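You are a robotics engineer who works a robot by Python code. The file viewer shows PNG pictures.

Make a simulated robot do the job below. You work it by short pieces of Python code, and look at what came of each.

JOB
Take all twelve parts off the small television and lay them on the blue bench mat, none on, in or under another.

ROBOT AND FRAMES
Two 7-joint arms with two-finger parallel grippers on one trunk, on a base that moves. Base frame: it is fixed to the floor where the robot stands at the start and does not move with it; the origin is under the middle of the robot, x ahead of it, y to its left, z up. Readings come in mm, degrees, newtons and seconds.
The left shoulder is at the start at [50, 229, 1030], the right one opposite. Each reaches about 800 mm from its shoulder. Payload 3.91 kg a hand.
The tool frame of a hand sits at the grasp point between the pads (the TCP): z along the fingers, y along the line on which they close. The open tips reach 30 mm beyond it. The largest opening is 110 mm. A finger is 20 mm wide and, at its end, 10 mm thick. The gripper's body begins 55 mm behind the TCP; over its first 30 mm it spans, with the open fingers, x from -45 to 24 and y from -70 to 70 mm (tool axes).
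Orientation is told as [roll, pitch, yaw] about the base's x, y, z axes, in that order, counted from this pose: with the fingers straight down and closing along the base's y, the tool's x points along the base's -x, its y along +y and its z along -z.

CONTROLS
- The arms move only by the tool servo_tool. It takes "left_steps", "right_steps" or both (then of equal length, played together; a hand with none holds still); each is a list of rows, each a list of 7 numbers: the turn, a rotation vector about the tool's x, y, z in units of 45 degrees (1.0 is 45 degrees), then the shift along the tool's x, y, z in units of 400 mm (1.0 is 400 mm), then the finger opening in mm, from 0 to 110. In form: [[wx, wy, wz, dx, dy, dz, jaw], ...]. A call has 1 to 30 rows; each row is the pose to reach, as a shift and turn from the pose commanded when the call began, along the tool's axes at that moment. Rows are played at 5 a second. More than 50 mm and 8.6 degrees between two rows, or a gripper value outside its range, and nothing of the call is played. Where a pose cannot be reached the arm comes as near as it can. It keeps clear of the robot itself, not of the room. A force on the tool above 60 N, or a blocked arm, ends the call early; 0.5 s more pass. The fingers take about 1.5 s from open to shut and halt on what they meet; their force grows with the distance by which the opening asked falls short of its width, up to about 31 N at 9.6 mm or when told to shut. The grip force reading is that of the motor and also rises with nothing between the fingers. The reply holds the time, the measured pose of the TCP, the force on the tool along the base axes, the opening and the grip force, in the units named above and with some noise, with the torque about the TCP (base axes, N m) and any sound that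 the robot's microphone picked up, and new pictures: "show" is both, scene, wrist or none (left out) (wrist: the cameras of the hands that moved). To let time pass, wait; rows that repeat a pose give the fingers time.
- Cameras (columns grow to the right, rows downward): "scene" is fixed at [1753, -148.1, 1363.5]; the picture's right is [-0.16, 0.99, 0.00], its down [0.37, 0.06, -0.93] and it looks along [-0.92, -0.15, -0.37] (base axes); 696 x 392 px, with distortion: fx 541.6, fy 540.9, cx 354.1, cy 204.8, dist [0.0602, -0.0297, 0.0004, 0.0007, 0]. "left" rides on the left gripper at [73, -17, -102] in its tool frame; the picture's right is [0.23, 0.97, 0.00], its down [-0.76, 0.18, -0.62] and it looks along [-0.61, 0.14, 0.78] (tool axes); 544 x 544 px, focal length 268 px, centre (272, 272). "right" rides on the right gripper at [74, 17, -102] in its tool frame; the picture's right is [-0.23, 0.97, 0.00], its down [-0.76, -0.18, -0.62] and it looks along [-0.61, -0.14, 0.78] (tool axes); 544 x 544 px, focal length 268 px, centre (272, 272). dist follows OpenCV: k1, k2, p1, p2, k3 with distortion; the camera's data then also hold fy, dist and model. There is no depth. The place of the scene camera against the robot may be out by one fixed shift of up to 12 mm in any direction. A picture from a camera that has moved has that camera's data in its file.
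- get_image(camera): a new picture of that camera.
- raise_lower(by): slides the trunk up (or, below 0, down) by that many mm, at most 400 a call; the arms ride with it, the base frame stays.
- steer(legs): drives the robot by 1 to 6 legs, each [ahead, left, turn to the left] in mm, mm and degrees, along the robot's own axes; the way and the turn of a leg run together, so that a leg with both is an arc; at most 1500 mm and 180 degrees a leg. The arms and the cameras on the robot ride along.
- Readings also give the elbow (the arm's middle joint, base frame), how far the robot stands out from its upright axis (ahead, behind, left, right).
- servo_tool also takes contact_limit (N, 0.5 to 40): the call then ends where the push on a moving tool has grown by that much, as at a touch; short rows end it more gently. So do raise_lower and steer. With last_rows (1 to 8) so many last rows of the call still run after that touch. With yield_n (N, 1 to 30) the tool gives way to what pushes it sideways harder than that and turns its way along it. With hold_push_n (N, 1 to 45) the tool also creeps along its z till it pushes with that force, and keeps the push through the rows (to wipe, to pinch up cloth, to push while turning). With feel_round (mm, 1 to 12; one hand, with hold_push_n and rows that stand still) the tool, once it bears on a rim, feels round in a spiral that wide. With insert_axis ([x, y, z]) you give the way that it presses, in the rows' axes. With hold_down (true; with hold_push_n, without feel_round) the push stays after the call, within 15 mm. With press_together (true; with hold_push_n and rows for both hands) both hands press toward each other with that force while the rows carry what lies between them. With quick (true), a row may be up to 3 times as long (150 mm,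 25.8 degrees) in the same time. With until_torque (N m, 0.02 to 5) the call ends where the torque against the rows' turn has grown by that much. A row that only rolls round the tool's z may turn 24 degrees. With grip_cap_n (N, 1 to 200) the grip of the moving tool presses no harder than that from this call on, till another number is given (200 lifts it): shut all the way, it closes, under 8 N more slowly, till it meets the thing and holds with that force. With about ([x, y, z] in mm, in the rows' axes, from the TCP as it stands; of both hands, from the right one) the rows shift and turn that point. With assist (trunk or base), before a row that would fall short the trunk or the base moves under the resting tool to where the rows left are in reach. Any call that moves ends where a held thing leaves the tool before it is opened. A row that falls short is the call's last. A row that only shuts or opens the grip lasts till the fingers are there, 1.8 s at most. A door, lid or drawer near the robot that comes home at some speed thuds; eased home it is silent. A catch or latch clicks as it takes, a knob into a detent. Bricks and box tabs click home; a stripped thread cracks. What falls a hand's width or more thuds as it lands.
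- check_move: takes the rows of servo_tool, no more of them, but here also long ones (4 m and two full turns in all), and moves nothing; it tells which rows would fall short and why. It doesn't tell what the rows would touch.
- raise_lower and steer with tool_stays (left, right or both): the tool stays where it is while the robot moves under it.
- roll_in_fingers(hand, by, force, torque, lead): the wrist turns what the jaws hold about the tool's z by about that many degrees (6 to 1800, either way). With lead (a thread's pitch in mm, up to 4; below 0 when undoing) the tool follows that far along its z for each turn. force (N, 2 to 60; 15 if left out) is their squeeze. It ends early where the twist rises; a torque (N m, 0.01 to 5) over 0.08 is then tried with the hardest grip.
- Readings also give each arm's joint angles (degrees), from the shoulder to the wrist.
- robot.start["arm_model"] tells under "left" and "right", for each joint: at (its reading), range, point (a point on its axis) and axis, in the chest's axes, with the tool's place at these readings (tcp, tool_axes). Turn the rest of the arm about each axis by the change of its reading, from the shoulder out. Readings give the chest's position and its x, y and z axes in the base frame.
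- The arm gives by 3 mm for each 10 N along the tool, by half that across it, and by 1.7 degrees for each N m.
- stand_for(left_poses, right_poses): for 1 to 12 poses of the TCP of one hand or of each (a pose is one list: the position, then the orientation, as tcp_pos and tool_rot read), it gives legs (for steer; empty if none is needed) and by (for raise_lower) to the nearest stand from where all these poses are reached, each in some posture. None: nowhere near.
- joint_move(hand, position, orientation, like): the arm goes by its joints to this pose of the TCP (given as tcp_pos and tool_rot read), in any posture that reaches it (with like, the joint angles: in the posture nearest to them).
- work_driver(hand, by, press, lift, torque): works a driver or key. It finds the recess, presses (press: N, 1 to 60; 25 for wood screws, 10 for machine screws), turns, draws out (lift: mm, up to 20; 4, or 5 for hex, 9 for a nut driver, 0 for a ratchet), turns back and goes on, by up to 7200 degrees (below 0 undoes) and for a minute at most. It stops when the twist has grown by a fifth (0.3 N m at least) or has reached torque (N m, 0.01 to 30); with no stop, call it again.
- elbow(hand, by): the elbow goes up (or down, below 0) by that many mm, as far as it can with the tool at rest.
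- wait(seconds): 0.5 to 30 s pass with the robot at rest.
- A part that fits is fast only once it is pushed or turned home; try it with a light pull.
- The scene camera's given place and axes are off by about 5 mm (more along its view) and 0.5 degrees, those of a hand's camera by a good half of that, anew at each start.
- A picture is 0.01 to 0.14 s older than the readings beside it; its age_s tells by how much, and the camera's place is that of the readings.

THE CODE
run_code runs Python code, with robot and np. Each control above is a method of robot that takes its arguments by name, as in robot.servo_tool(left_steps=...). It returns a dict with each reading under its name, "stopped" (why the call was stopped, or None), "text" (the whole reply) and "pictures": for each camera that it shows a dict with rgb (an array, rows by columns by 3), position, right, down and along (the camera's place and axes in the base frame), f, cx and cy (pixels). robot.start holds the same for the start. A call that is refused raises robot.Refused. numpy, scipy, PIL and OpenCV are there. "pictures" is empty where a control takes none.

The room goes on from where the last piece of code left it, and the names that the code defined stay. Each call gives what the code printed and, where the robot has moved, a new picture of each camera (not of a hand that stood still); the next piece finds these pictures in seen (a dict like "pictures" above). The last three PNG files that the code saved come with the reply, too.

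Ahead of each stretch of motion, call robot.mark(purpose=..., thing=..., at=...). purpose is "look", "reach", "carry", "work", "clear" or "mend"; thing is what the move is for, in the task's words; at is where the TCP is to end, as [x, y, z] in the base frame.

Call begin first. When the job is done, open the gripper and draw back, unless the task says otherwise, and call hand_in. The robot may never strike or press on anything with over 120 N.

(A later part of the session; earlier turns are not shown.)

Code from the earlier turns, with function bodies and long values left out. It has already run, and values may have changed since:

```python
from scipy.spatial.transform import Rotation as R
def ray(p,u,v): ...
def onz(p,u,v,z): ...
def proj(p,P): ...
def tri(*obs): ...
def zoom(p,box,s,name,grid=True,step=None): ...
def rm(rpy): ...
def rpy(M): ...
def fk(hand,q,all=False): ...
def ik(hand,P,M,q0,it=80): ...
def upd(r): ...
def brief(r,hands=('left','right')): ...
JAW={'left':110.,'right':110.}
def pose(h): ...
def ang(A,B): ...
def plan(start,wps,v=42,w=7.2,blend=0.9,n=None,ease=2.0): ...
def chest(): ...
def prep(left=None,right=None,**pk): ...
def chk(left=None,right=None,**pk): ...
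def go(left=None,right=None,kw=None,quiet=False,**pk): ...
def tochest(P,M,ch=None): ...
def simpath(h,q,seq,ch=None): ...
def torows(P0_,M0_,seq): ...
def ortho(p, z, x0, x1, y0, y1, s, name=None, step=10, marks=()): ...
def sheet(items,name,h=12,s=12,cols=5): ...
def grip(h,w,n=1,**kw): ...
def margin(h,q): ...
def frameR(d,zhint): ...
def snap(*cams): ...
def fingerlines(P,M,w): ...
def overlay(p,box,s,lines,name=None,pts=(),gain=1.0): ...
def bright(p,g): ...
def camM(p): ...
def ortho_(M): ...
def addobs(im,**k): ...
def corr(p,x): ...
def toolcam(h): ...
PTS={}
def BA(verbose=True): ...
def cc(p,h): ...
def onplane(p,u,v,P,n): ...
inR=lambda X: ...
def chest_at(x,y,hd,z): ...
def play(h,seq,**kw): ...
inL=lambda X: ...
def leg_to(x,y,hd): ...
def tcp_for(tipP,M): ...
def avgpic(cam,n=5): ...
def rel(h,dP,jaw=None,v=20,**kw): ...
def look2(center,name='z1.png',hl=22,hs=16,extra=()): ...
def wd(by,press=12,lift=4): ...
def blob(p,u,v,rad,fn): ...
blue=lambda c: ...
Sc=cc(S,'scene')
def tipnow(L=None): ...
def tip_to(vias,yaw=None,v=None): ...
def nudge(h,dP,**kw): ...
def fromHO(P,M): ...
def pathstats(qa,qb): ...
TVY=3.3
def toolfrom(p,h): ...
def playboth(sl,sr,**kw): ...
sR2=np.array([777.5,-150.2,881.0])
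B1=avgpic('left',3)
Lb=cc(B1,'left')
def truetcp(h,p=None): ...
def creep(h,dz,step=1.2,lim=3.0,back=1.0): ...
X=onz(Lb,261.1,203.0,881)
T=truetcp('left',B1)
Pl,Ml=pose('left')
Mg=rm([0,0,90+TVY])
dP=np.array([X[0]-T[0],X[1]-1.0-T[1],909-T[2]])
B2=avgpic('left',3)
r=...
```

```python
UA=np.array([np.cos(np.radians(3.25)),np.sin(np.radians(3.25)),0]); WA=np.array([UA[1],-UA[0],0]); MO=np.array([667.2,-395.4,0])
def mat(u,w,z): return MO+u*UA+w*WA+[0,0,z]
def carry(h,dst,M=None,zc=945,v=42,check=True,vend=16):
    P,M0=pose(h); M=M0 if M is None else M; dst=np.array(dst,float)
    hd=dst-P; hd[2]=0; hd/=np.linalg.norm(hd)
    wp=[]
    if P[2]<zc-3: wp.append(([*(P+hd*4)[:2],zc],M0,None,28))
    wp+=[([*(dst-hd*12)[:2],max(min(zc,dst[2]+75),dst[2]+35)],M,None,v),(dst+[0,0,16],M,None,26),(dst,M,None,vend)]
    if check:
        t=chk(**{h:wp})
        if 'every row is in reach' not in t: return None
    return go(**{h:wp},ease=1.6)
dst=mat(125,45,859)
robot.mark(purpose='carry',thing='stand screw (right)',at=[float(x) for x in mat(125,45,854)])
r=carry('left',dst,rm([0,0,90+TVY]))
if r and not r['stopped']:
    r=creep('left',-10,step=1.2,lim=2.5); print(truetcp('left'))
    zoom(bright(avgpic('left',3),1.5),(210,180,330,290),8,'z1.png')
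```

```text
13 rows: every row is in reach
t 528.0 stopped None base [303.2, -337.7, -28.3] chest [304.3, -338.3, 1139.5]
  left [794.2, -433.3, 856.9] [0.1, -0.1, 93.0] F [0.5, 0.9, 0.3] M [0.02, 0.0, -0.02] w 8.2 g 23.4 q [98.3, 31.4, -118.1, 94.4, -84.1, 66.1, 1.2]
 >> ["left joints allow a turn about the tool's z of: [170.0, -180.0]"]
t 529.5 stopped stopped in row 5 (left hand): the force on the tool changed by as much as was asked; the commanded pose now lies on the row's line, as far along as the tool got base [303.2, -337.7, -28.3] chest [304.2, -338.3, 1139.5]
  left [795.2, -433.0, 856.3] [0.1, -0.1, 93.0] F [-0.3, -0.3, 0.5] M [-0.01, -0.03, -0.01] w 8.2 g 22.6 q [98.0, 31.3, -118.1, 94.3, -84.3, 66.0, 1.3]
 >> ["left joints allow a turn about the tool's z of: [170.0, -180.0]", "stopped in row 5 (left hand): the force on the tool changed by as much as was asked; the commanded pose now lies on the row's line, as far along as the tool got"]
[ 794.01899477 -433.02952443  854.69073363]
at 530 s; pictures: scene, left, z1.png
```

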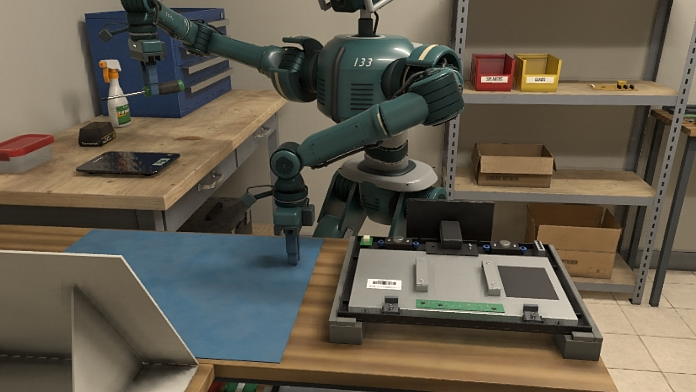

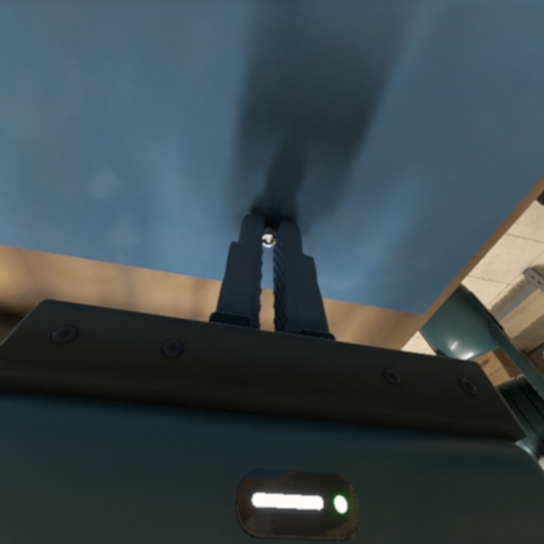

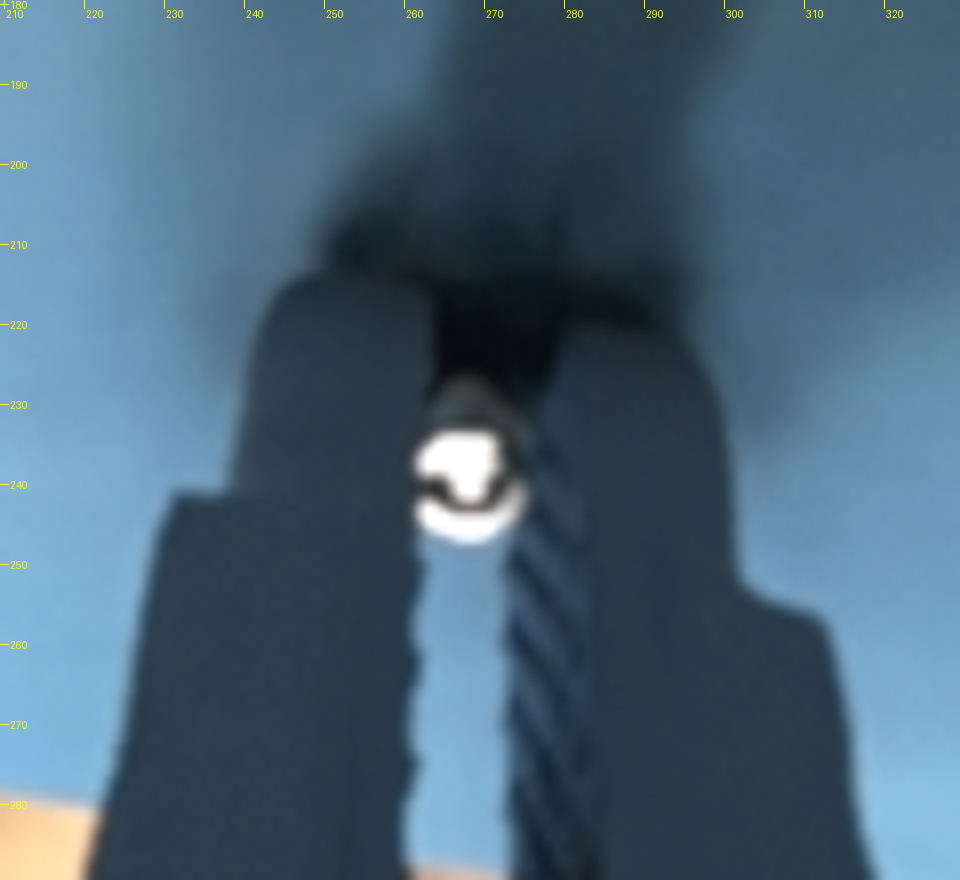

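```python
def release_to(h,w,hov,M,wn,zc=945,up=30):
    P,M0=pose(h); hov=np.array(hov,float); hd=hov-P; hd[2]=0; hd/=np.linalg.norm(hd)
    wps=[(P+[0,0,up],M0,w,20),([*(P+hd*35)[:2],zc],R.from_matrix(M0).as_matrix(),w,32),(hov,M,wn)]
    seq=[(P,M0,float(w))]+plan((P,M0,float(w)),wps,ease=1.6)
    rows=[[float(x) for x in r] for r in torows(P,M0,seq)]
    t=robot.check_move(**{h+'_steps':rows[:30]})['text']; print(len(rows),t)
    if 'every row is in reach' not in t: return None
    return play(h,seq)
robot.mark(purpose='clear',thing='stand screw (right)',at=[795,-433,900])
r=grip('left',20)
robot.mark(purpose='reach',thing='stand screw (left)',at=[773.5,-78,905])
def depart(h,hov,M,wn,zc=945,up=30,**pk):
    P,M0=pose(h); hov=np.array(hov,float); hd=hov-P; hd[2]=0; hd/=np.linalg.norm(hd)
    wps=[(P+[0,0,up],M0,None,22),([*(P+hd*35)[:2],zc],M0,None,34),(hov,M,wn)]
    t=chk(**{h:wps},ease=1.6,**pk)
    if 'every row is in reach' not in t: return None
    return go(**{h:wps},ease=1.6,**pk)
r=depart('left',[775,-78,946],rm([0,0,90+TVY]),20)
B=avgpic('left',3); Lb=cc(B,'left'); print(truetcp('left',B),proj(Lb,[773.5,-78.5,881]))
zoom(bright(B,1.8),(210,150,330,260),8,'z1.png')
zoom(avgpic('scene',6),(260,235,330,295),12,'z2.png')
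```

```text
t 530.1 stopped None base [303.2, -337.7, -28.3] chest [304.2, -338.3, 1139.5]
  left [795.3, -433.0, 856.3] [0.1, -0.1, 93.0] F [0.1, -0.4, 0.2] M [-0.01, -0.01, 0.0] w 20.0 g 0.0 q [98.0, 31.3, -118.1, 94.3, -84.3, 66.0, 1.3]
 >> ["left joints allow a turn about the tool's z of: [170.0, -180.0]"]
13 rows: every row is in reach
t 533.2 stopped None base [303.2, -337.7, -28.3] chest [305.7, -337.6, 1135.7]
  left [773.8, -78.8, 946.3] [0.0, 0.1, 93.2] F [-0.3, -0.3, -0.3] M [0.0, -0.01, 0.01] w 20.0 g 0.1 q [120.3, 104.3, -115.3, 123.1, -93.6, 97.4, -38.1]
 >> ["left joints allow a turn about the tool's z of: [130.0, -210.0]"]
[772.66369882 -78.39950743 946.11167624] [267.57046985 203.7085869 ]
at 533 s; pictures: scene, left, z1.png, z2.png
```

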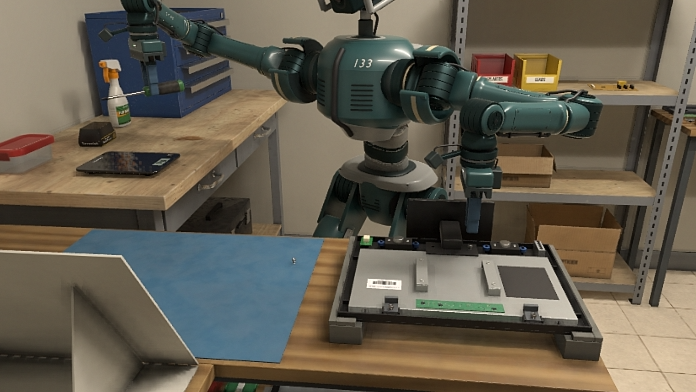

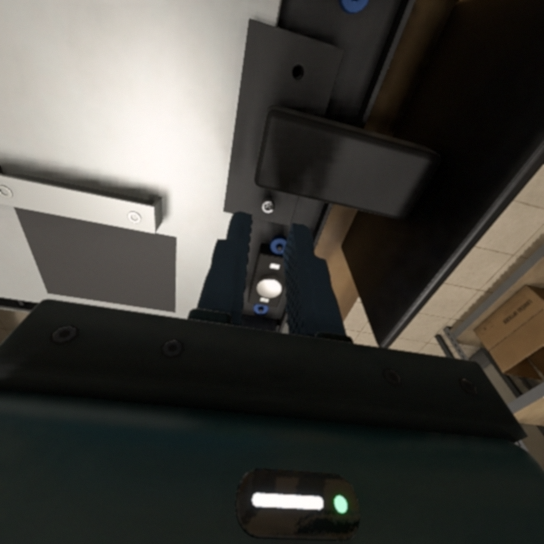

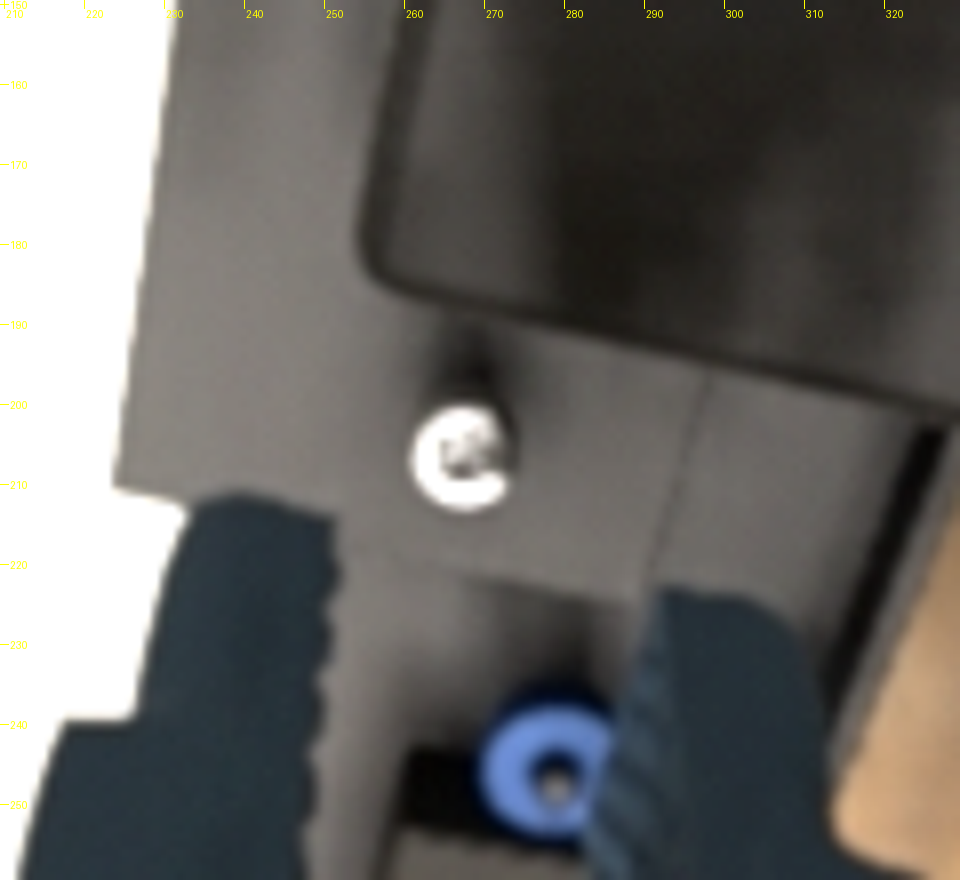

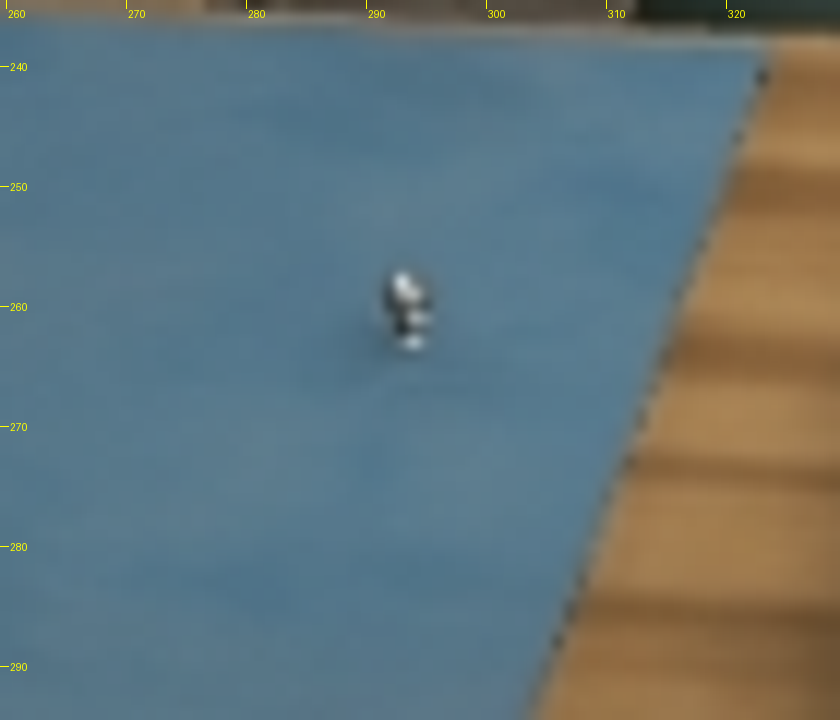

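```python
def descend(h,X,zt,M,w,pic,v=16):
    T=truetcp(h,pic); P,M0=pose(h); dP=np.array([X[0]-T[0],X[1]-T[1],zt-T[2]])
    return go(**{h:[(P+[dP[0],dP[1],dP[2]*0.45],M,w,20),(P+dP+[0,0,5],M,w,v),(P+dP,M,w,6)]},ease=1.0)
def pinch(h,cap=18):
    r=upd(robot.servo_tool(**{h+'_steps':[[0,0,0,0,0,0,0.0]]},grip_cap_n=cap)); JAW[h]=0.
    if r[h+'_grasp_force']<0.6*min(cap,28): r=upd(robot.servo_tool(**{h+'_steps':[[0,0,0,0,0,0,0.0]]*2}))
    brief(r,(h,)); return r
X=onz(Lb,267.5,206.3,881); print(X)
r=descend('left',X+[0,0.7,0],906,rm([0,0,90+TVY]),20,B)
B=avgpic('left',2); print(truetcp('left',B)); zoom(bright(B,1.8),(210,180,330,290),6,'z1.png')
if not r['stopped'] and abs(r['left_contact_force'][2])<5:
    r=pinch('left')
    if 5<r['left_grip_width']<12:
        robot.mark(purpose='work',thing='stand screw (left)',at=[773,-78,918])
        r=creep('left',12,step=3,lim=6)
        zoom(bright(avgpic('left',2),1.8),(210,180,330,290),6,'z2.png')
```

```text
[773.04316348 -76.74409347 881.        ]
t 534.3 stopped None base [303.2, -337.7, -28.3] chest [305.6, -337.7, 1135.8]
  left [773.1, -76.4, 904.6] [0.0, 0.0, 93.2] F [0.9, -0.3, 1.1] M [-0.02, -0.02, -0.02] w 20.0 g 0.2 q [115.7, 104.6, -119.6, 122.4, -97.7, 89.5, -38.8]
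 >> ["left joints allow a turn about the tool's z of: [130.0, -210.0]"]
[772.07028234 -75.77484305 904.44887365]
t 535.2 stopped None base [303.2, -337.7, -28.3] chest [305.7, -337.6, 1135.7]
  left [773.4, -76.4, 904.6] [-0.1, 0.0, 93.3] F [0.0, -0.2, 0.2] M [-0.02, -0.04, -0.06] w 8.3 g 20.9 q [115.7, 104.6, -119.6, 122.5, -97.8, 89.5, -38.8]
t 536.4 stopped None base [303.2, -337.7, -28.3] chest [305.7, -337.6, 1135.7]
  left [774.1, -76.4, 918.0] [-0.1, 0.1, 93.3] F [0.2, -0.1, -0.5] M [-0.02, -0.01, -0.02] w 8.3 g 20.2 q [116.2, 104.8, -117.3, 122.7, -96.5, 91.8, -38.9]
 >> ["left joints allow a turn about the tool's z of: [130.0, -210.0]"]
at 536 s; pictures: scene, left, z1.png, z2.png
```

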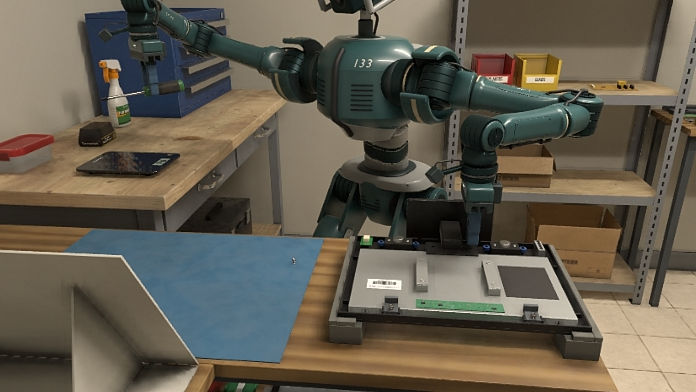

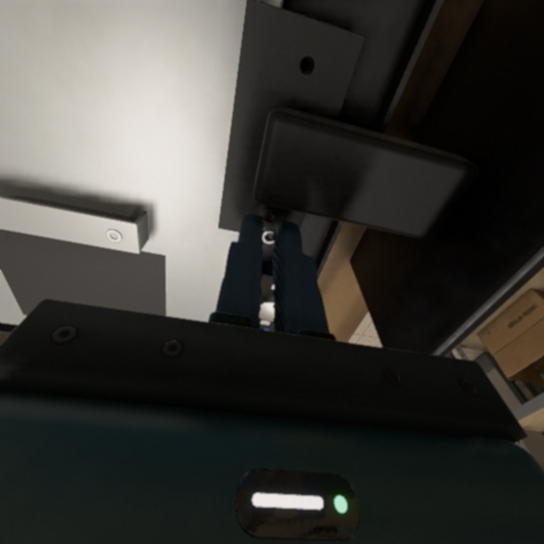

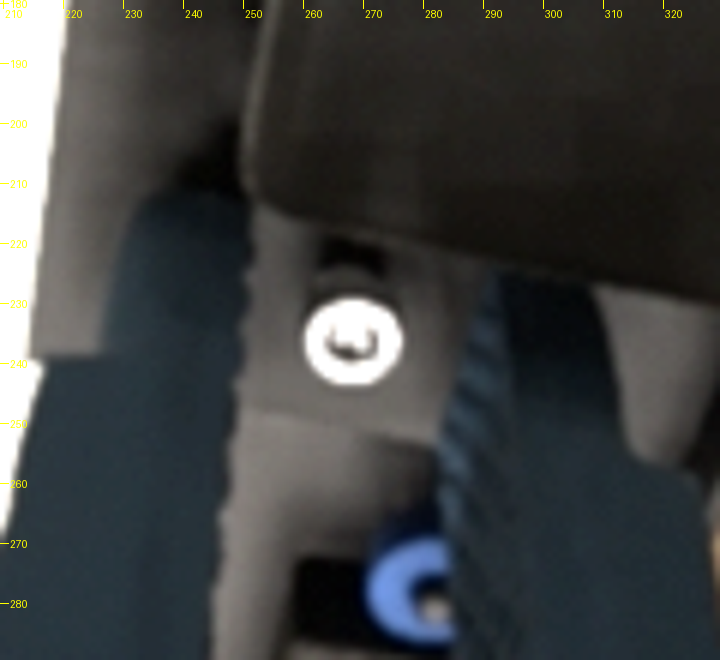

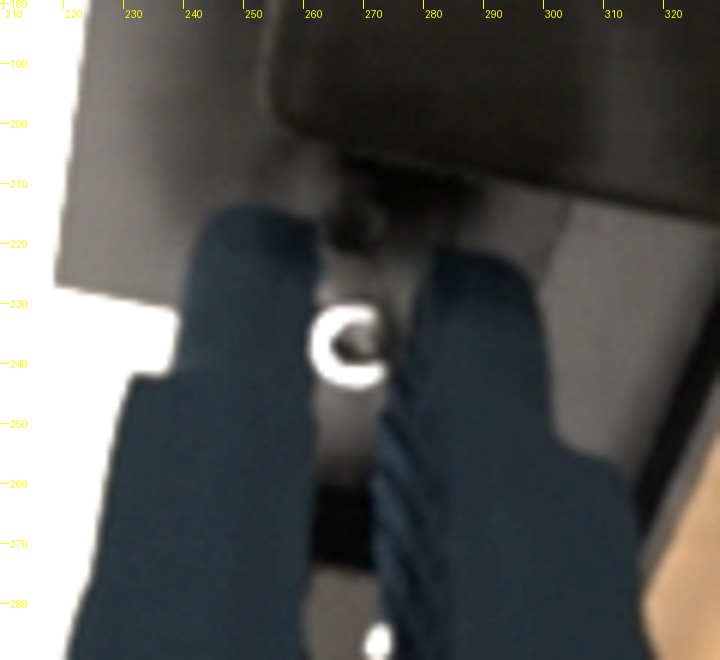

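```python
def place(h,dst,M,thing,zc=945,lim=2.5,extra=8,step=1.5):
    robot.mark(purpose='carry',thing=thing,at=[float(x) for x in dst])
    r=carry(h,np.array(dst)+[0,0,3.5],M,zc=zc)
    if r is None or r['stopped']: return None
    if r[h+'_contact_force'][2]<lim: r=creep(h,-extra,step=step,lim=lim)
    return r
r=place('left',mat(125,105,855.5),rm([0,0,90+TVY]),'stand screw (left)')
if r and r['left_tcp_pos'][2]<859:
    robot.mark(purpose='clear',thing='stand screw (left)',at=[float(x) for x in mat(125,105,890)])
    r=grip('left',20)
    robot.mark(purpose='reach',thing='right clip screw',at=[1018,-210,905])
    r=depart('left',[1018,-210,946],rm([0,0,180+TVY]),19)
    B=avgpic('left',3); Lb=cc(B,'left'); print(truetcp('left',B),proj(Lb,[1015.6,-210.3,881]))
    zoom(bright(B,1.3),(210,150,330,260),8,'z1.png')
    zoom(avgpic('scene',6),(240,235,330,295),10,'z2.png')
```

```text
16 rows: every row is in reach
t 540.0 stopped None base [303.2, -337.7, -28.3] chest [306.0, -337.2, 1139.8]
  left [797.6, -492.5, 856.4] [0.0, -0.2, 93.5] F [0.3, -0.2, 1.1] M [0.0, 0.0, 0.02] w 8.3 g 20.3 q [95.3, 20.8, -115.6, 82.0, -81.2, 67.7, 0.1]
 >> ["left joints allow a turn about the tool's z of: [170.0, -180.0]"]
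t 541.1 stopped stopped in row 3 (left hand): the force on the tool changed by as much as was asked; the commanded pose now lies on the row's line, as far along as the tool got base [303.2, -337.7, -28.3] chest [306.0, -337.3, 1139.7]
  left [797.6, -492.2, 856.4] [0.0, -0.2, 93.5] F [-0.9, 0.1, 0.0] M [-0.01, 0.01, -0.01] w 8.3 g 20.3 q [95.3, 20.9, -115.6, 82.1, -81.2, 67.7, 0.1]
 >> ["left joints allow a turn about the tool's z of: [170.0, -180.0]", "stopped in row 3 (left hand): the force on the tool changed by as much as was asked; the commanded pose now lies on the row's line, as far along as the tool got"]
t 541.8 stopped None base [303.2, -337.7, -28.3] chest [306.1, -337.3, 1139.7]
  left [797.7, -492.2, 856.3] [0.0, -0.2, 93.5] F [0.3, -0.9, -0.2] M [0.0, 0.0, 0.01] w 20.0 g 0.1 q [95.3, 20.9, -115.6, 82.1, -81.2, 67.7, 0.1]
 >> ["left joints allow a turn about the tool's z of: [170.0, -180.0]"]
18 rows: every row is in reach
t 545.8 stopped None base [303.2, -337.7, -28.3] chest [305.1, -338.8, 1137.8]
  left [1020.6, -208.3, 946.9] [0.1, -0.3, -176.7] F [0.5, -0.2, 0.7] M [-0.03, -0.03, -0.01] w 20.0 g 0.1 q [103.1, 46.6, -119.2, 52.2, -70.5, 80.6, 33.3]
 >> ["left joints allow a turn about the tool's z of: [200.0, -140.0]"]
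[1019.13195349 -209.54846671  946.63118497] [267.96286679 208.42138703]
at 546 s; pictures: scene, left, z1.png, z2.png
```

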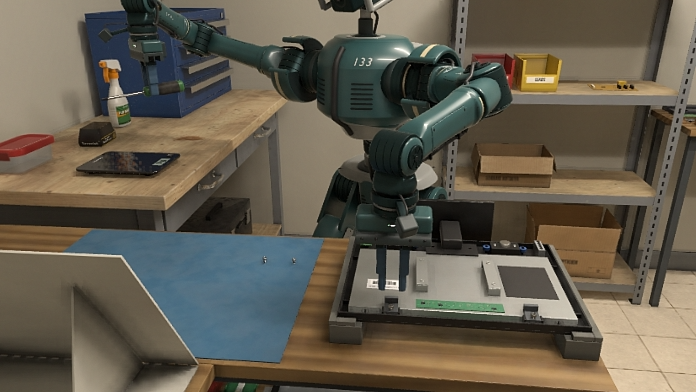

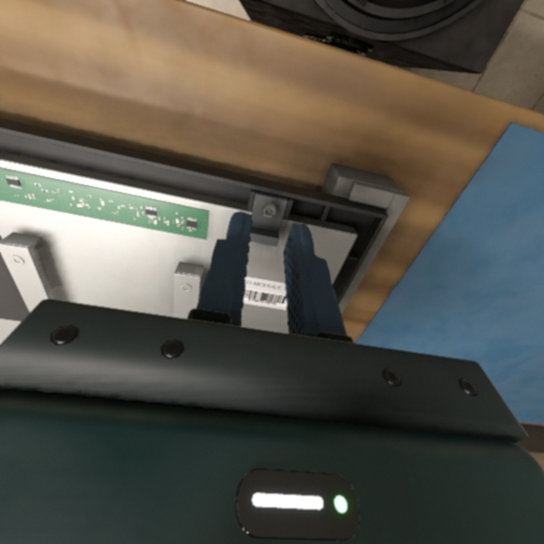

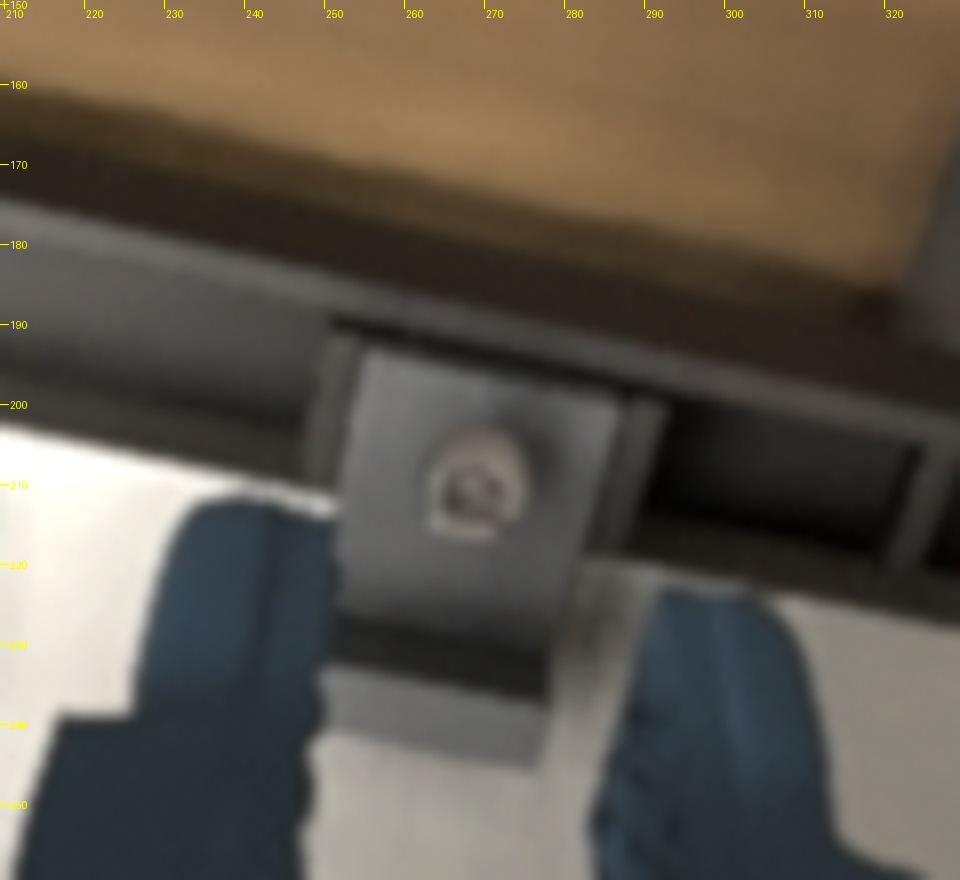

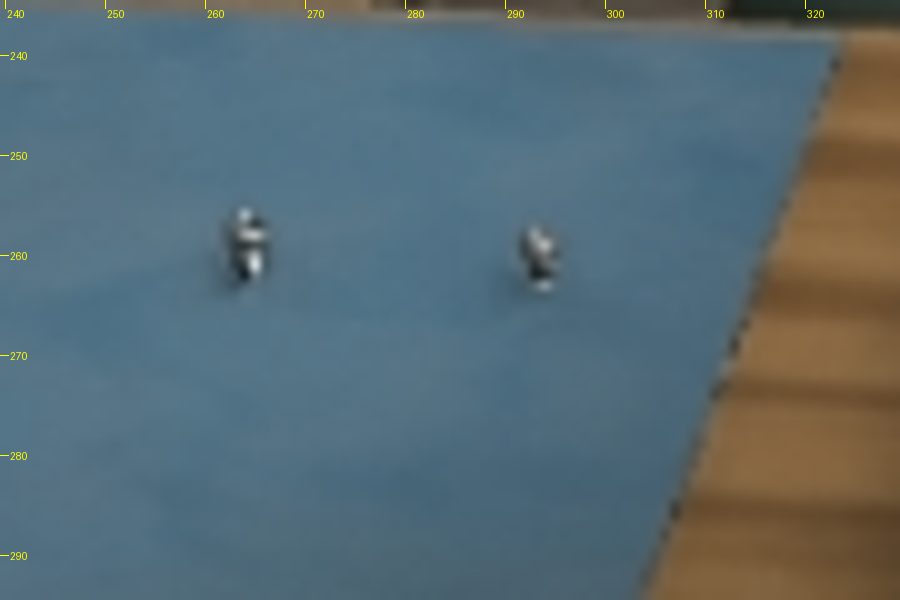

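```python
X=onz(Lb,269,210.7,880.5); print(X,'tab base',onz(Lb,266,228.5,874).round(1),'tab top',[onz(Lb,u,v,z).round(1) for z in (884,887) for u,v in ((250.3,232.7),(278,237.3),(276.5,245.7))],'plate',onz(Lb,255,193.5,874).round(1),onz(Lb,286.7,199.7,874).round(1))
print('tab corner',tri((Lb,278,237.3),(Sc,384.5,297.3)),tri((Lb,286.7,199.7),(Sc,383.5,311.3)))
BcR=Lb
r=descend('left',X+[1,0,0],906,rm([0,0,180+TVY]),20,B)
B=avgpic('left',2); print(truetcp('left',B)); zoom(bright(B,1.5),(210,180,330,290),6,'z1.png')
if not r['stopped'] and abs(r['left_contact_force'][2])<5:
    r=pinch('left')
    if 5<r['left_grip_width']<12:
        robot.mark(purpose='work',thing='right clip screw',at=[1016,-210,918])
        r=creep('left',12,step=3,lim=6)
        zoom(bright(avgpic('left',2),1.5),(210,180,330,290),6,'z2.png')
```

```text
[1013.9782203  -211.48037509  880.5       ] tab base [ 996.7 -214.2  874. ] tab top [array([ 996.1, -203.2,  884. ]), array([ 997.9, -222.7,  884. ]), array([ 990.9, -223.8,  884. ]), array([ 997.9, -202.9,  887. ]), array([ 999.7, -222.1,  887. ]), array([ 992.8, -223.1,  887. ])] plate [1020.2 -200.   874. ] [1022.  -221.6  874. ]
tab corner (array([ 998.3, -222.4,  884.5]), [0.2, 0.2]) (array([1021.7, -221.4,  873.2]), [0.3, 0.3])
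t 546.8 stopped None base [303.2, -337.7, -28.3] chest [304.9, -338.8, 1137.8]
  left [1017.2, -210.3, 904.7] [-0.1, 0.2, -176.6] F [0.4, 1.1, 2.2] M [0.0, 0.04, 0.01] w 20.2 g 0.1 q [98.9, 47.1, -119.3, 54.0, -71.4, 75.5, 34.7]
 >> ["left joints allow a turn about the tool's z of: [200.0, -140.0]"]
[1015.49167968 -210.24829299  904.63695334]
t 547.8 stopped None base [303.2, -337.7, -28.3] chest [305.1, -338.8, 1137.8]
  left [1017.1, -210.7, 904.8] [-0.1, 0.2, -176.6] F [0.3, -1.2, 0.3] M [-0.01, 0.02, 0.02] w 7.9 g 20.2 q [98.9, 47.1, -119.3, 54.1, -71.5, 75.5, 34.8]
t 549.0 stopped None base [303.2, -337.7, -28.3] chest [305.1, -338.8, 1137.8]
  left [1015.5, -211.0, 917.4] [-0.1, 0.2, -176.6] F [-0.1, 0.0, -0.3] M [-0.02, 0.0, 0.0] w 7.9 g 20.1 q [100.3, 47.3, -119.1, 54.5, -71.7, 76.8, 35.0]
 >> ["left joints allow a turn about the tool's z of: [200.0, -140.0]"]
at 549 s; pictures: scene, left, z1.png, z2.png
```

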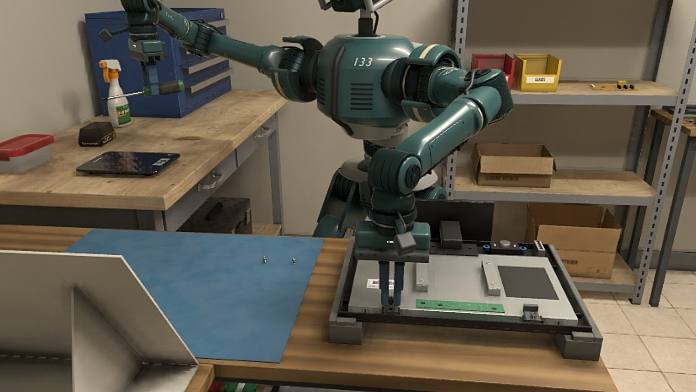

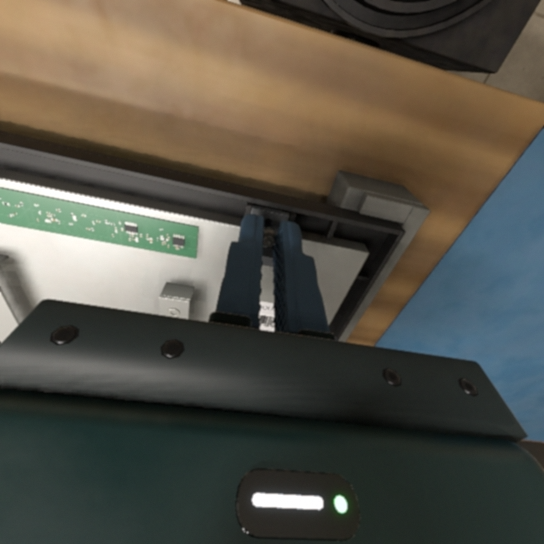

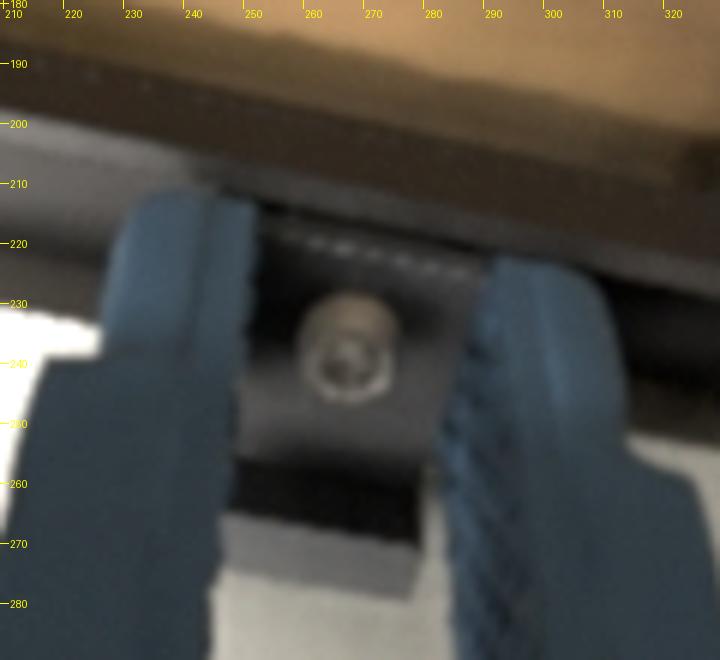

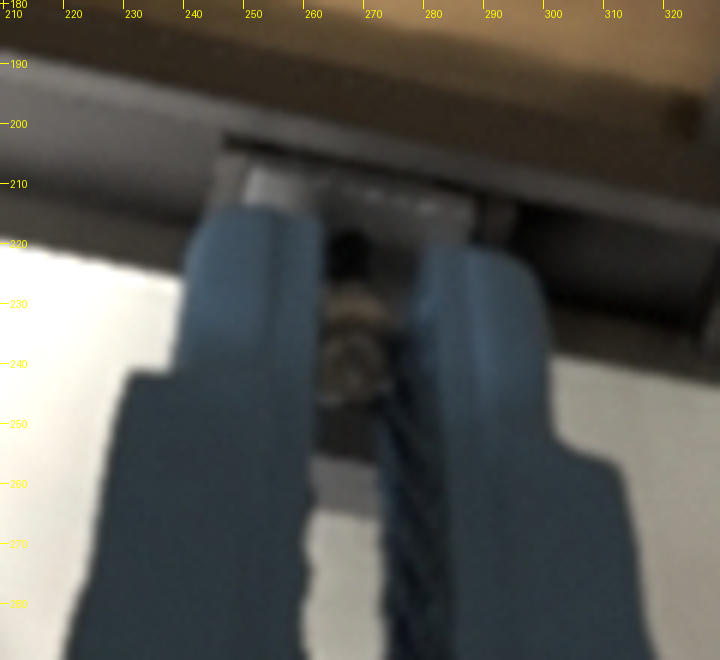

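```python
Mf=rm([0,0,180+TVY])
r=place('left',mat(170,45,856),Mf,'right clip screw')
if r and r['left_tcp_pos'][2]<859:
    robot.mark(purpose='clear',thing='right clip screw',at=[float(x) for x in mat(170,45,890)])
    r=grip('left',20)
    robot.mark(purpose='reach',thing='left clip screw',at=[1003,10,905])
    r=depart('left',[1003,10,946],Mf,20)
    B=avgpic('left',3); Lb=cc(B,'left'); print(truetcp('left',B),proj(Lb,[1002.3,10.3,881]))
    zoom(bright(B,1.3),(210,150,330,260),8,'z1.png')
    zoom(avgpic('scene',6),(240,235,330,295),10,'z2.png')
```

```text
13 rows: every row is in reach
t 551.9 stopped None base [303.2, -337.7, -28.3] chest [305.4, -337.1, 1139.6]
  left [839.4, -432.0, 858.4] [-0.2, -0.3, -176.6] F [-0.7, 0.0, -0.1] M [-0.01, -0.01, -0.01] w 7.9 g 20.4 q [98.7, 29.5, -120.7, 84.5, -78.8, 65.0, 82.0]
 >> ["left joints allow a turn about the tool's z of: [250.0, -100.0]"]
t 553.5 stopped stopped in row 5 (left hand): the force on the tool changed by as much as was asked; the commanded pose now lies on the row's line, as far along as the tool got base [303.2, -337.7, -28.3] chest [305.3, -337.2, 1139.6]
  left [839.4, -432.1, 855.2] [-0.2, -0.2, -176.6] F [0.2, -0.3, 0.7] M [0.02, 0.02, 0.01] w 7.9 g 19.9 q [98.4, 29.5, -120.8, 84.4, -79.0, 64.7, 82.0]
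 >> ["left joints allow a turn about the tool's z of: [250.0, -100.0]", "stopped in row 5 (left hand): the force on the tool changed by as much as was asked; the commanded pose now lies on the row's line, as far along as the tool got"]
t 554.0 stopped None base [303.2, -337.7, -28.3] chest [305.3, -337.2, 1139.6]
  left [839.4, -432.1, 855.1] [-0.2, -0.2, -176.6] F [0.2, -0.1, -0.1] M [0.0, 0.02, 0.0] w 20.1 g 0.0 q [98.4, 29.5, -120.8, 84.4, -79.0, 64.7, 82.0]
 >> ["left joints allow a turn about the tool's z of: [250.0, -100.0]"]
16 rows: every row is in reach
t 557.6 stopped None base [303.2, -337.7, -28.3] chest [305.0, -336.6, 1145.5]
  left [1002.2, 10.6, 945.2] [-0.1, 0.2, -176.7] F [0.3, 0.3, 0.8] M [0.01, 0.01, 0.02] w 20.1 g 0.2 q [105.6, 68.6, -119.7, 49.8, -75.8, 82.1, 10.3]
 >> ["left joints allow a turn about the tool's z of: [180.0, -160.0]"]
[1001.2365968    11.9342342   945.08112228] [271.21259415 204.35107776]
at 558 s; pictures: scene, left, z1.png, z2.png
```

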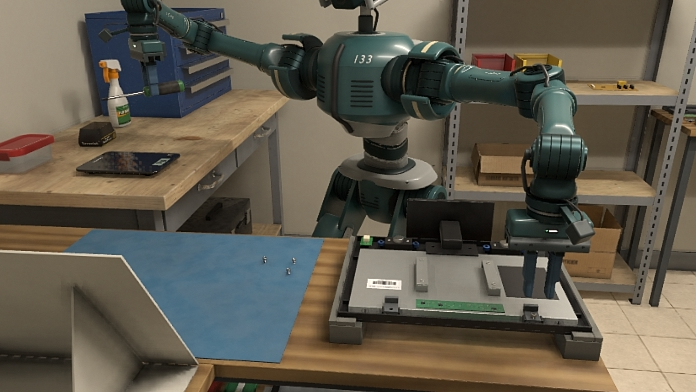

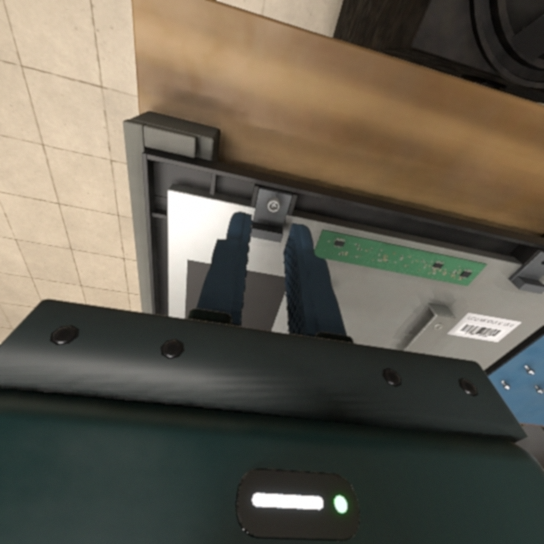

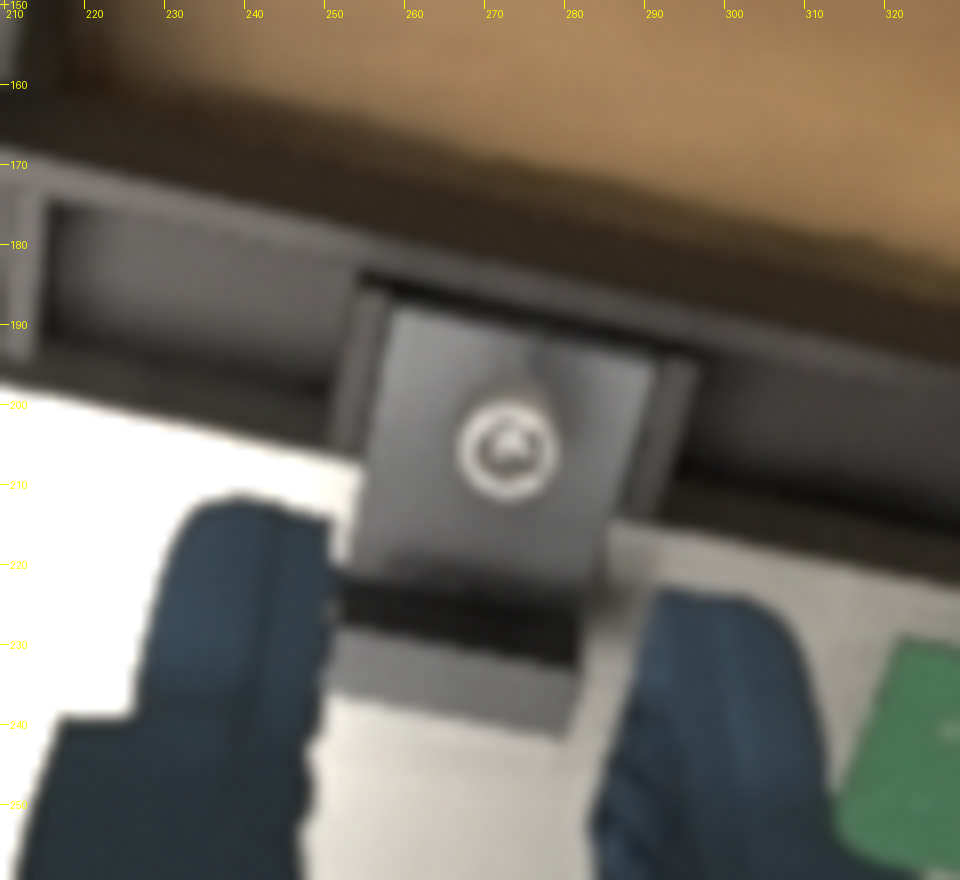

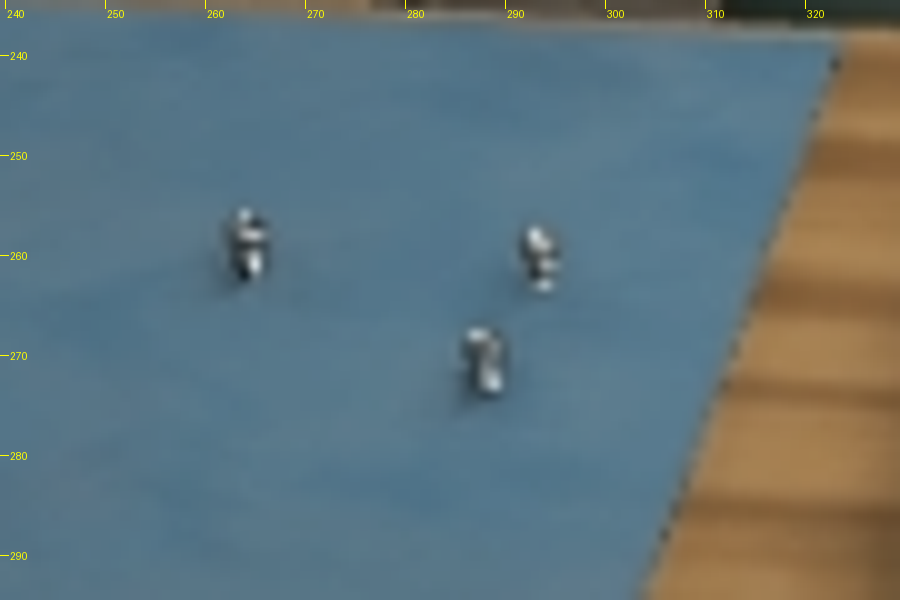

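```python
X=onz(Lb,273,205.7,880.5); BcL=Lb; print(X,'tab',onz(Lb,282,233.3,884.5).round(1),onz(Lb,280,242,884.5).round(1))
r=descend('left',X+[1,0,0],906,Mf,20,B)
ok=False
if not r['stopped'] and abs(r['left_contact_force'][2])<5:
    r=pinch('left')
    if 5<r['left_grip_width']<12:
        robot.mark(purpose='work',thing='left clip screw',at=[1002,10,918])
        r=creep('left',12,step=3,lim=6)
        zoom(bright(avgpic('left',2),1.5),(210,180,330,290),6,'z3.png')
        ok=(not r['stopped']) and 5<r['left_grip_width']<12
if ok:
    r=place('left',mat(170,105,856),Mf,'left clip screw')
    if r and r['left_tcp_pos'][2]<859:
        robot.mark(purpose='clear',thing='left clip screw',at=[float(x) for x in mat(170,105,890)])
        r=grip('left',20)
        robot.mark(purpose='reach',thing='right clip',at=[998,-212,905])
        r=depart('left',[996,-212,946],Mf,34)
        B=avgpic('left',3); Lb=cc(B,'left'); print(truetcp('left',B))
        zoom(bright(B,1.3),(210,150,330,260),8,'z1.png')
        zoom(avgpic('scene',6),(240,235,330,295),10,'z2.png')
```

```text
[1001.50664781    8.85076065  880.5       ] tab [985.6  -2.3 884.5] [978.6  -3.1 884.5]
t 558.8 stopped None base [303.2, -337.7, -28.3] chest [304.9, -336.5, 1145.5]
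  left [1003.9, 7.8, 904.6] [-0.1, 0.3, -176.6] F [1.0, -1.0, 0.1] M [0.02, 0.01, 0.02] w 20.1 g 0.0 q [99.1, 67.2, -119.3, 48.4, -73.2, 76.7, 9.9]
 >> ["left joints allow a turn about the tool's z of: [180.0, -160.0]"]
t 559.7 stopped None base [303.2, -337.7, -28.3] chest [305.0, -336.6, 1145.5]
  left [1005.2, 8.3, 905.2] [0.0, -0.2, -176.9] F [0.0, 1.2, -0.2] M [0.03, 0.0, 0.0] w 7.9 g 19.8 q [98.7, 66.7, -119.2, 47.3, -72.7, 77.3, 9.1]
t 561.0 stopped None base [303.2, -337.7, -28.3] chest [305.1, -336.5, 1145.5]
  left [1004.5, 8.0, 917.9] [0.0, -0.2, -176.9] F [-0.2, -0.4, -0.6] M [-0.01, 0.02, 0.02] w 7.9 g 19.7 q [100.5, 66.9, -118.9, 47.6, -73.7, 79.0, 9.4]
 >> ["left joints allow a turn about the tool's z of: [180.0, -160.0]"]
19 rows: every row is in reach
t 565.1 stopped None base [303.2, -337.7, -28.3] chest [305.2, -337.7, 1141.8]
  left [844.2, -491.1, 862.9] [0.3, 0.0, -176.8] F [0.1, 0.1, 0.6] M [0.0, 0.02, 0.04] w 7.9 g 19.9 q [94.5, 20.3, -115.4, 72.3, -78.0, 68.5, 80.3]
 >> ["left joints allow a turn about the tool's z of: [250.0, -90.0]"]
t 567.0 stopped stopped in row 6 (left hand): the force on the tool changed by as much as was asked; the commanded pose now lies on the row's line, as far along as the tool got base [303.2, -337.7, -28.3] chest [305.2, -337.7, 1141.7]
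  left [844.2, -492.1, 855.5] [0.3, 0.0, -176.8] F [-0.2, 0.2, -0.6] M [-0.01, -0.04, 0.02] w 7.9 g 20.1 q [93.7, 20.0, -115.5, 71.8, -78.4, 67.9, 80.2]
 >> ["left joints allow a turn about the tool's z of: [250.0, -90.0]", "stopped in row 6 (left hand): the force on the tool changed by as much as was asked; the commanded pose now lies on the row's line, as far along as the tool got"]
t 567.5 stopped None base [303.2, -337.7, -28.3] chest [305.2, -337.7, 1141.8]
  left [844.3, -492.0, 855.5] [0.3, 0.0, -176.8] F [0.0, -0.1, 0.4] M [0.02, -0.02, 0.01] w 19.7 g 0.0 q [93.7, 20.0, -115.5, 71.8, -78.4, 67.9, 80.2]
 >> ["left joints allow a turn about the tool's z of: [250.0, -90.0]"]
12 rows: every row is in reach
t 570.8 stopped None base [303.2, -337.7, -28.3] chest [305.2, -337.7, 1141.4]
  left [993.9, -212.2, 947.9] [0.1, 0.1, -176.6] F [0.3, 0.0, -0.9] M [0.02, 0.01, -0.01] w 34.1 g 0.1 q [103.0, 52.3, -114.5, 63.9, -76.6, 80.8, 40.6]
 >> ["left joints allow a turn about the tool's z of: [210.0, -130.0]"]
[ 993.46823069 -210.97012744  946.55113371]
at 571 s; pictures: scene, left, z3.png, z1.png, z2.png
```

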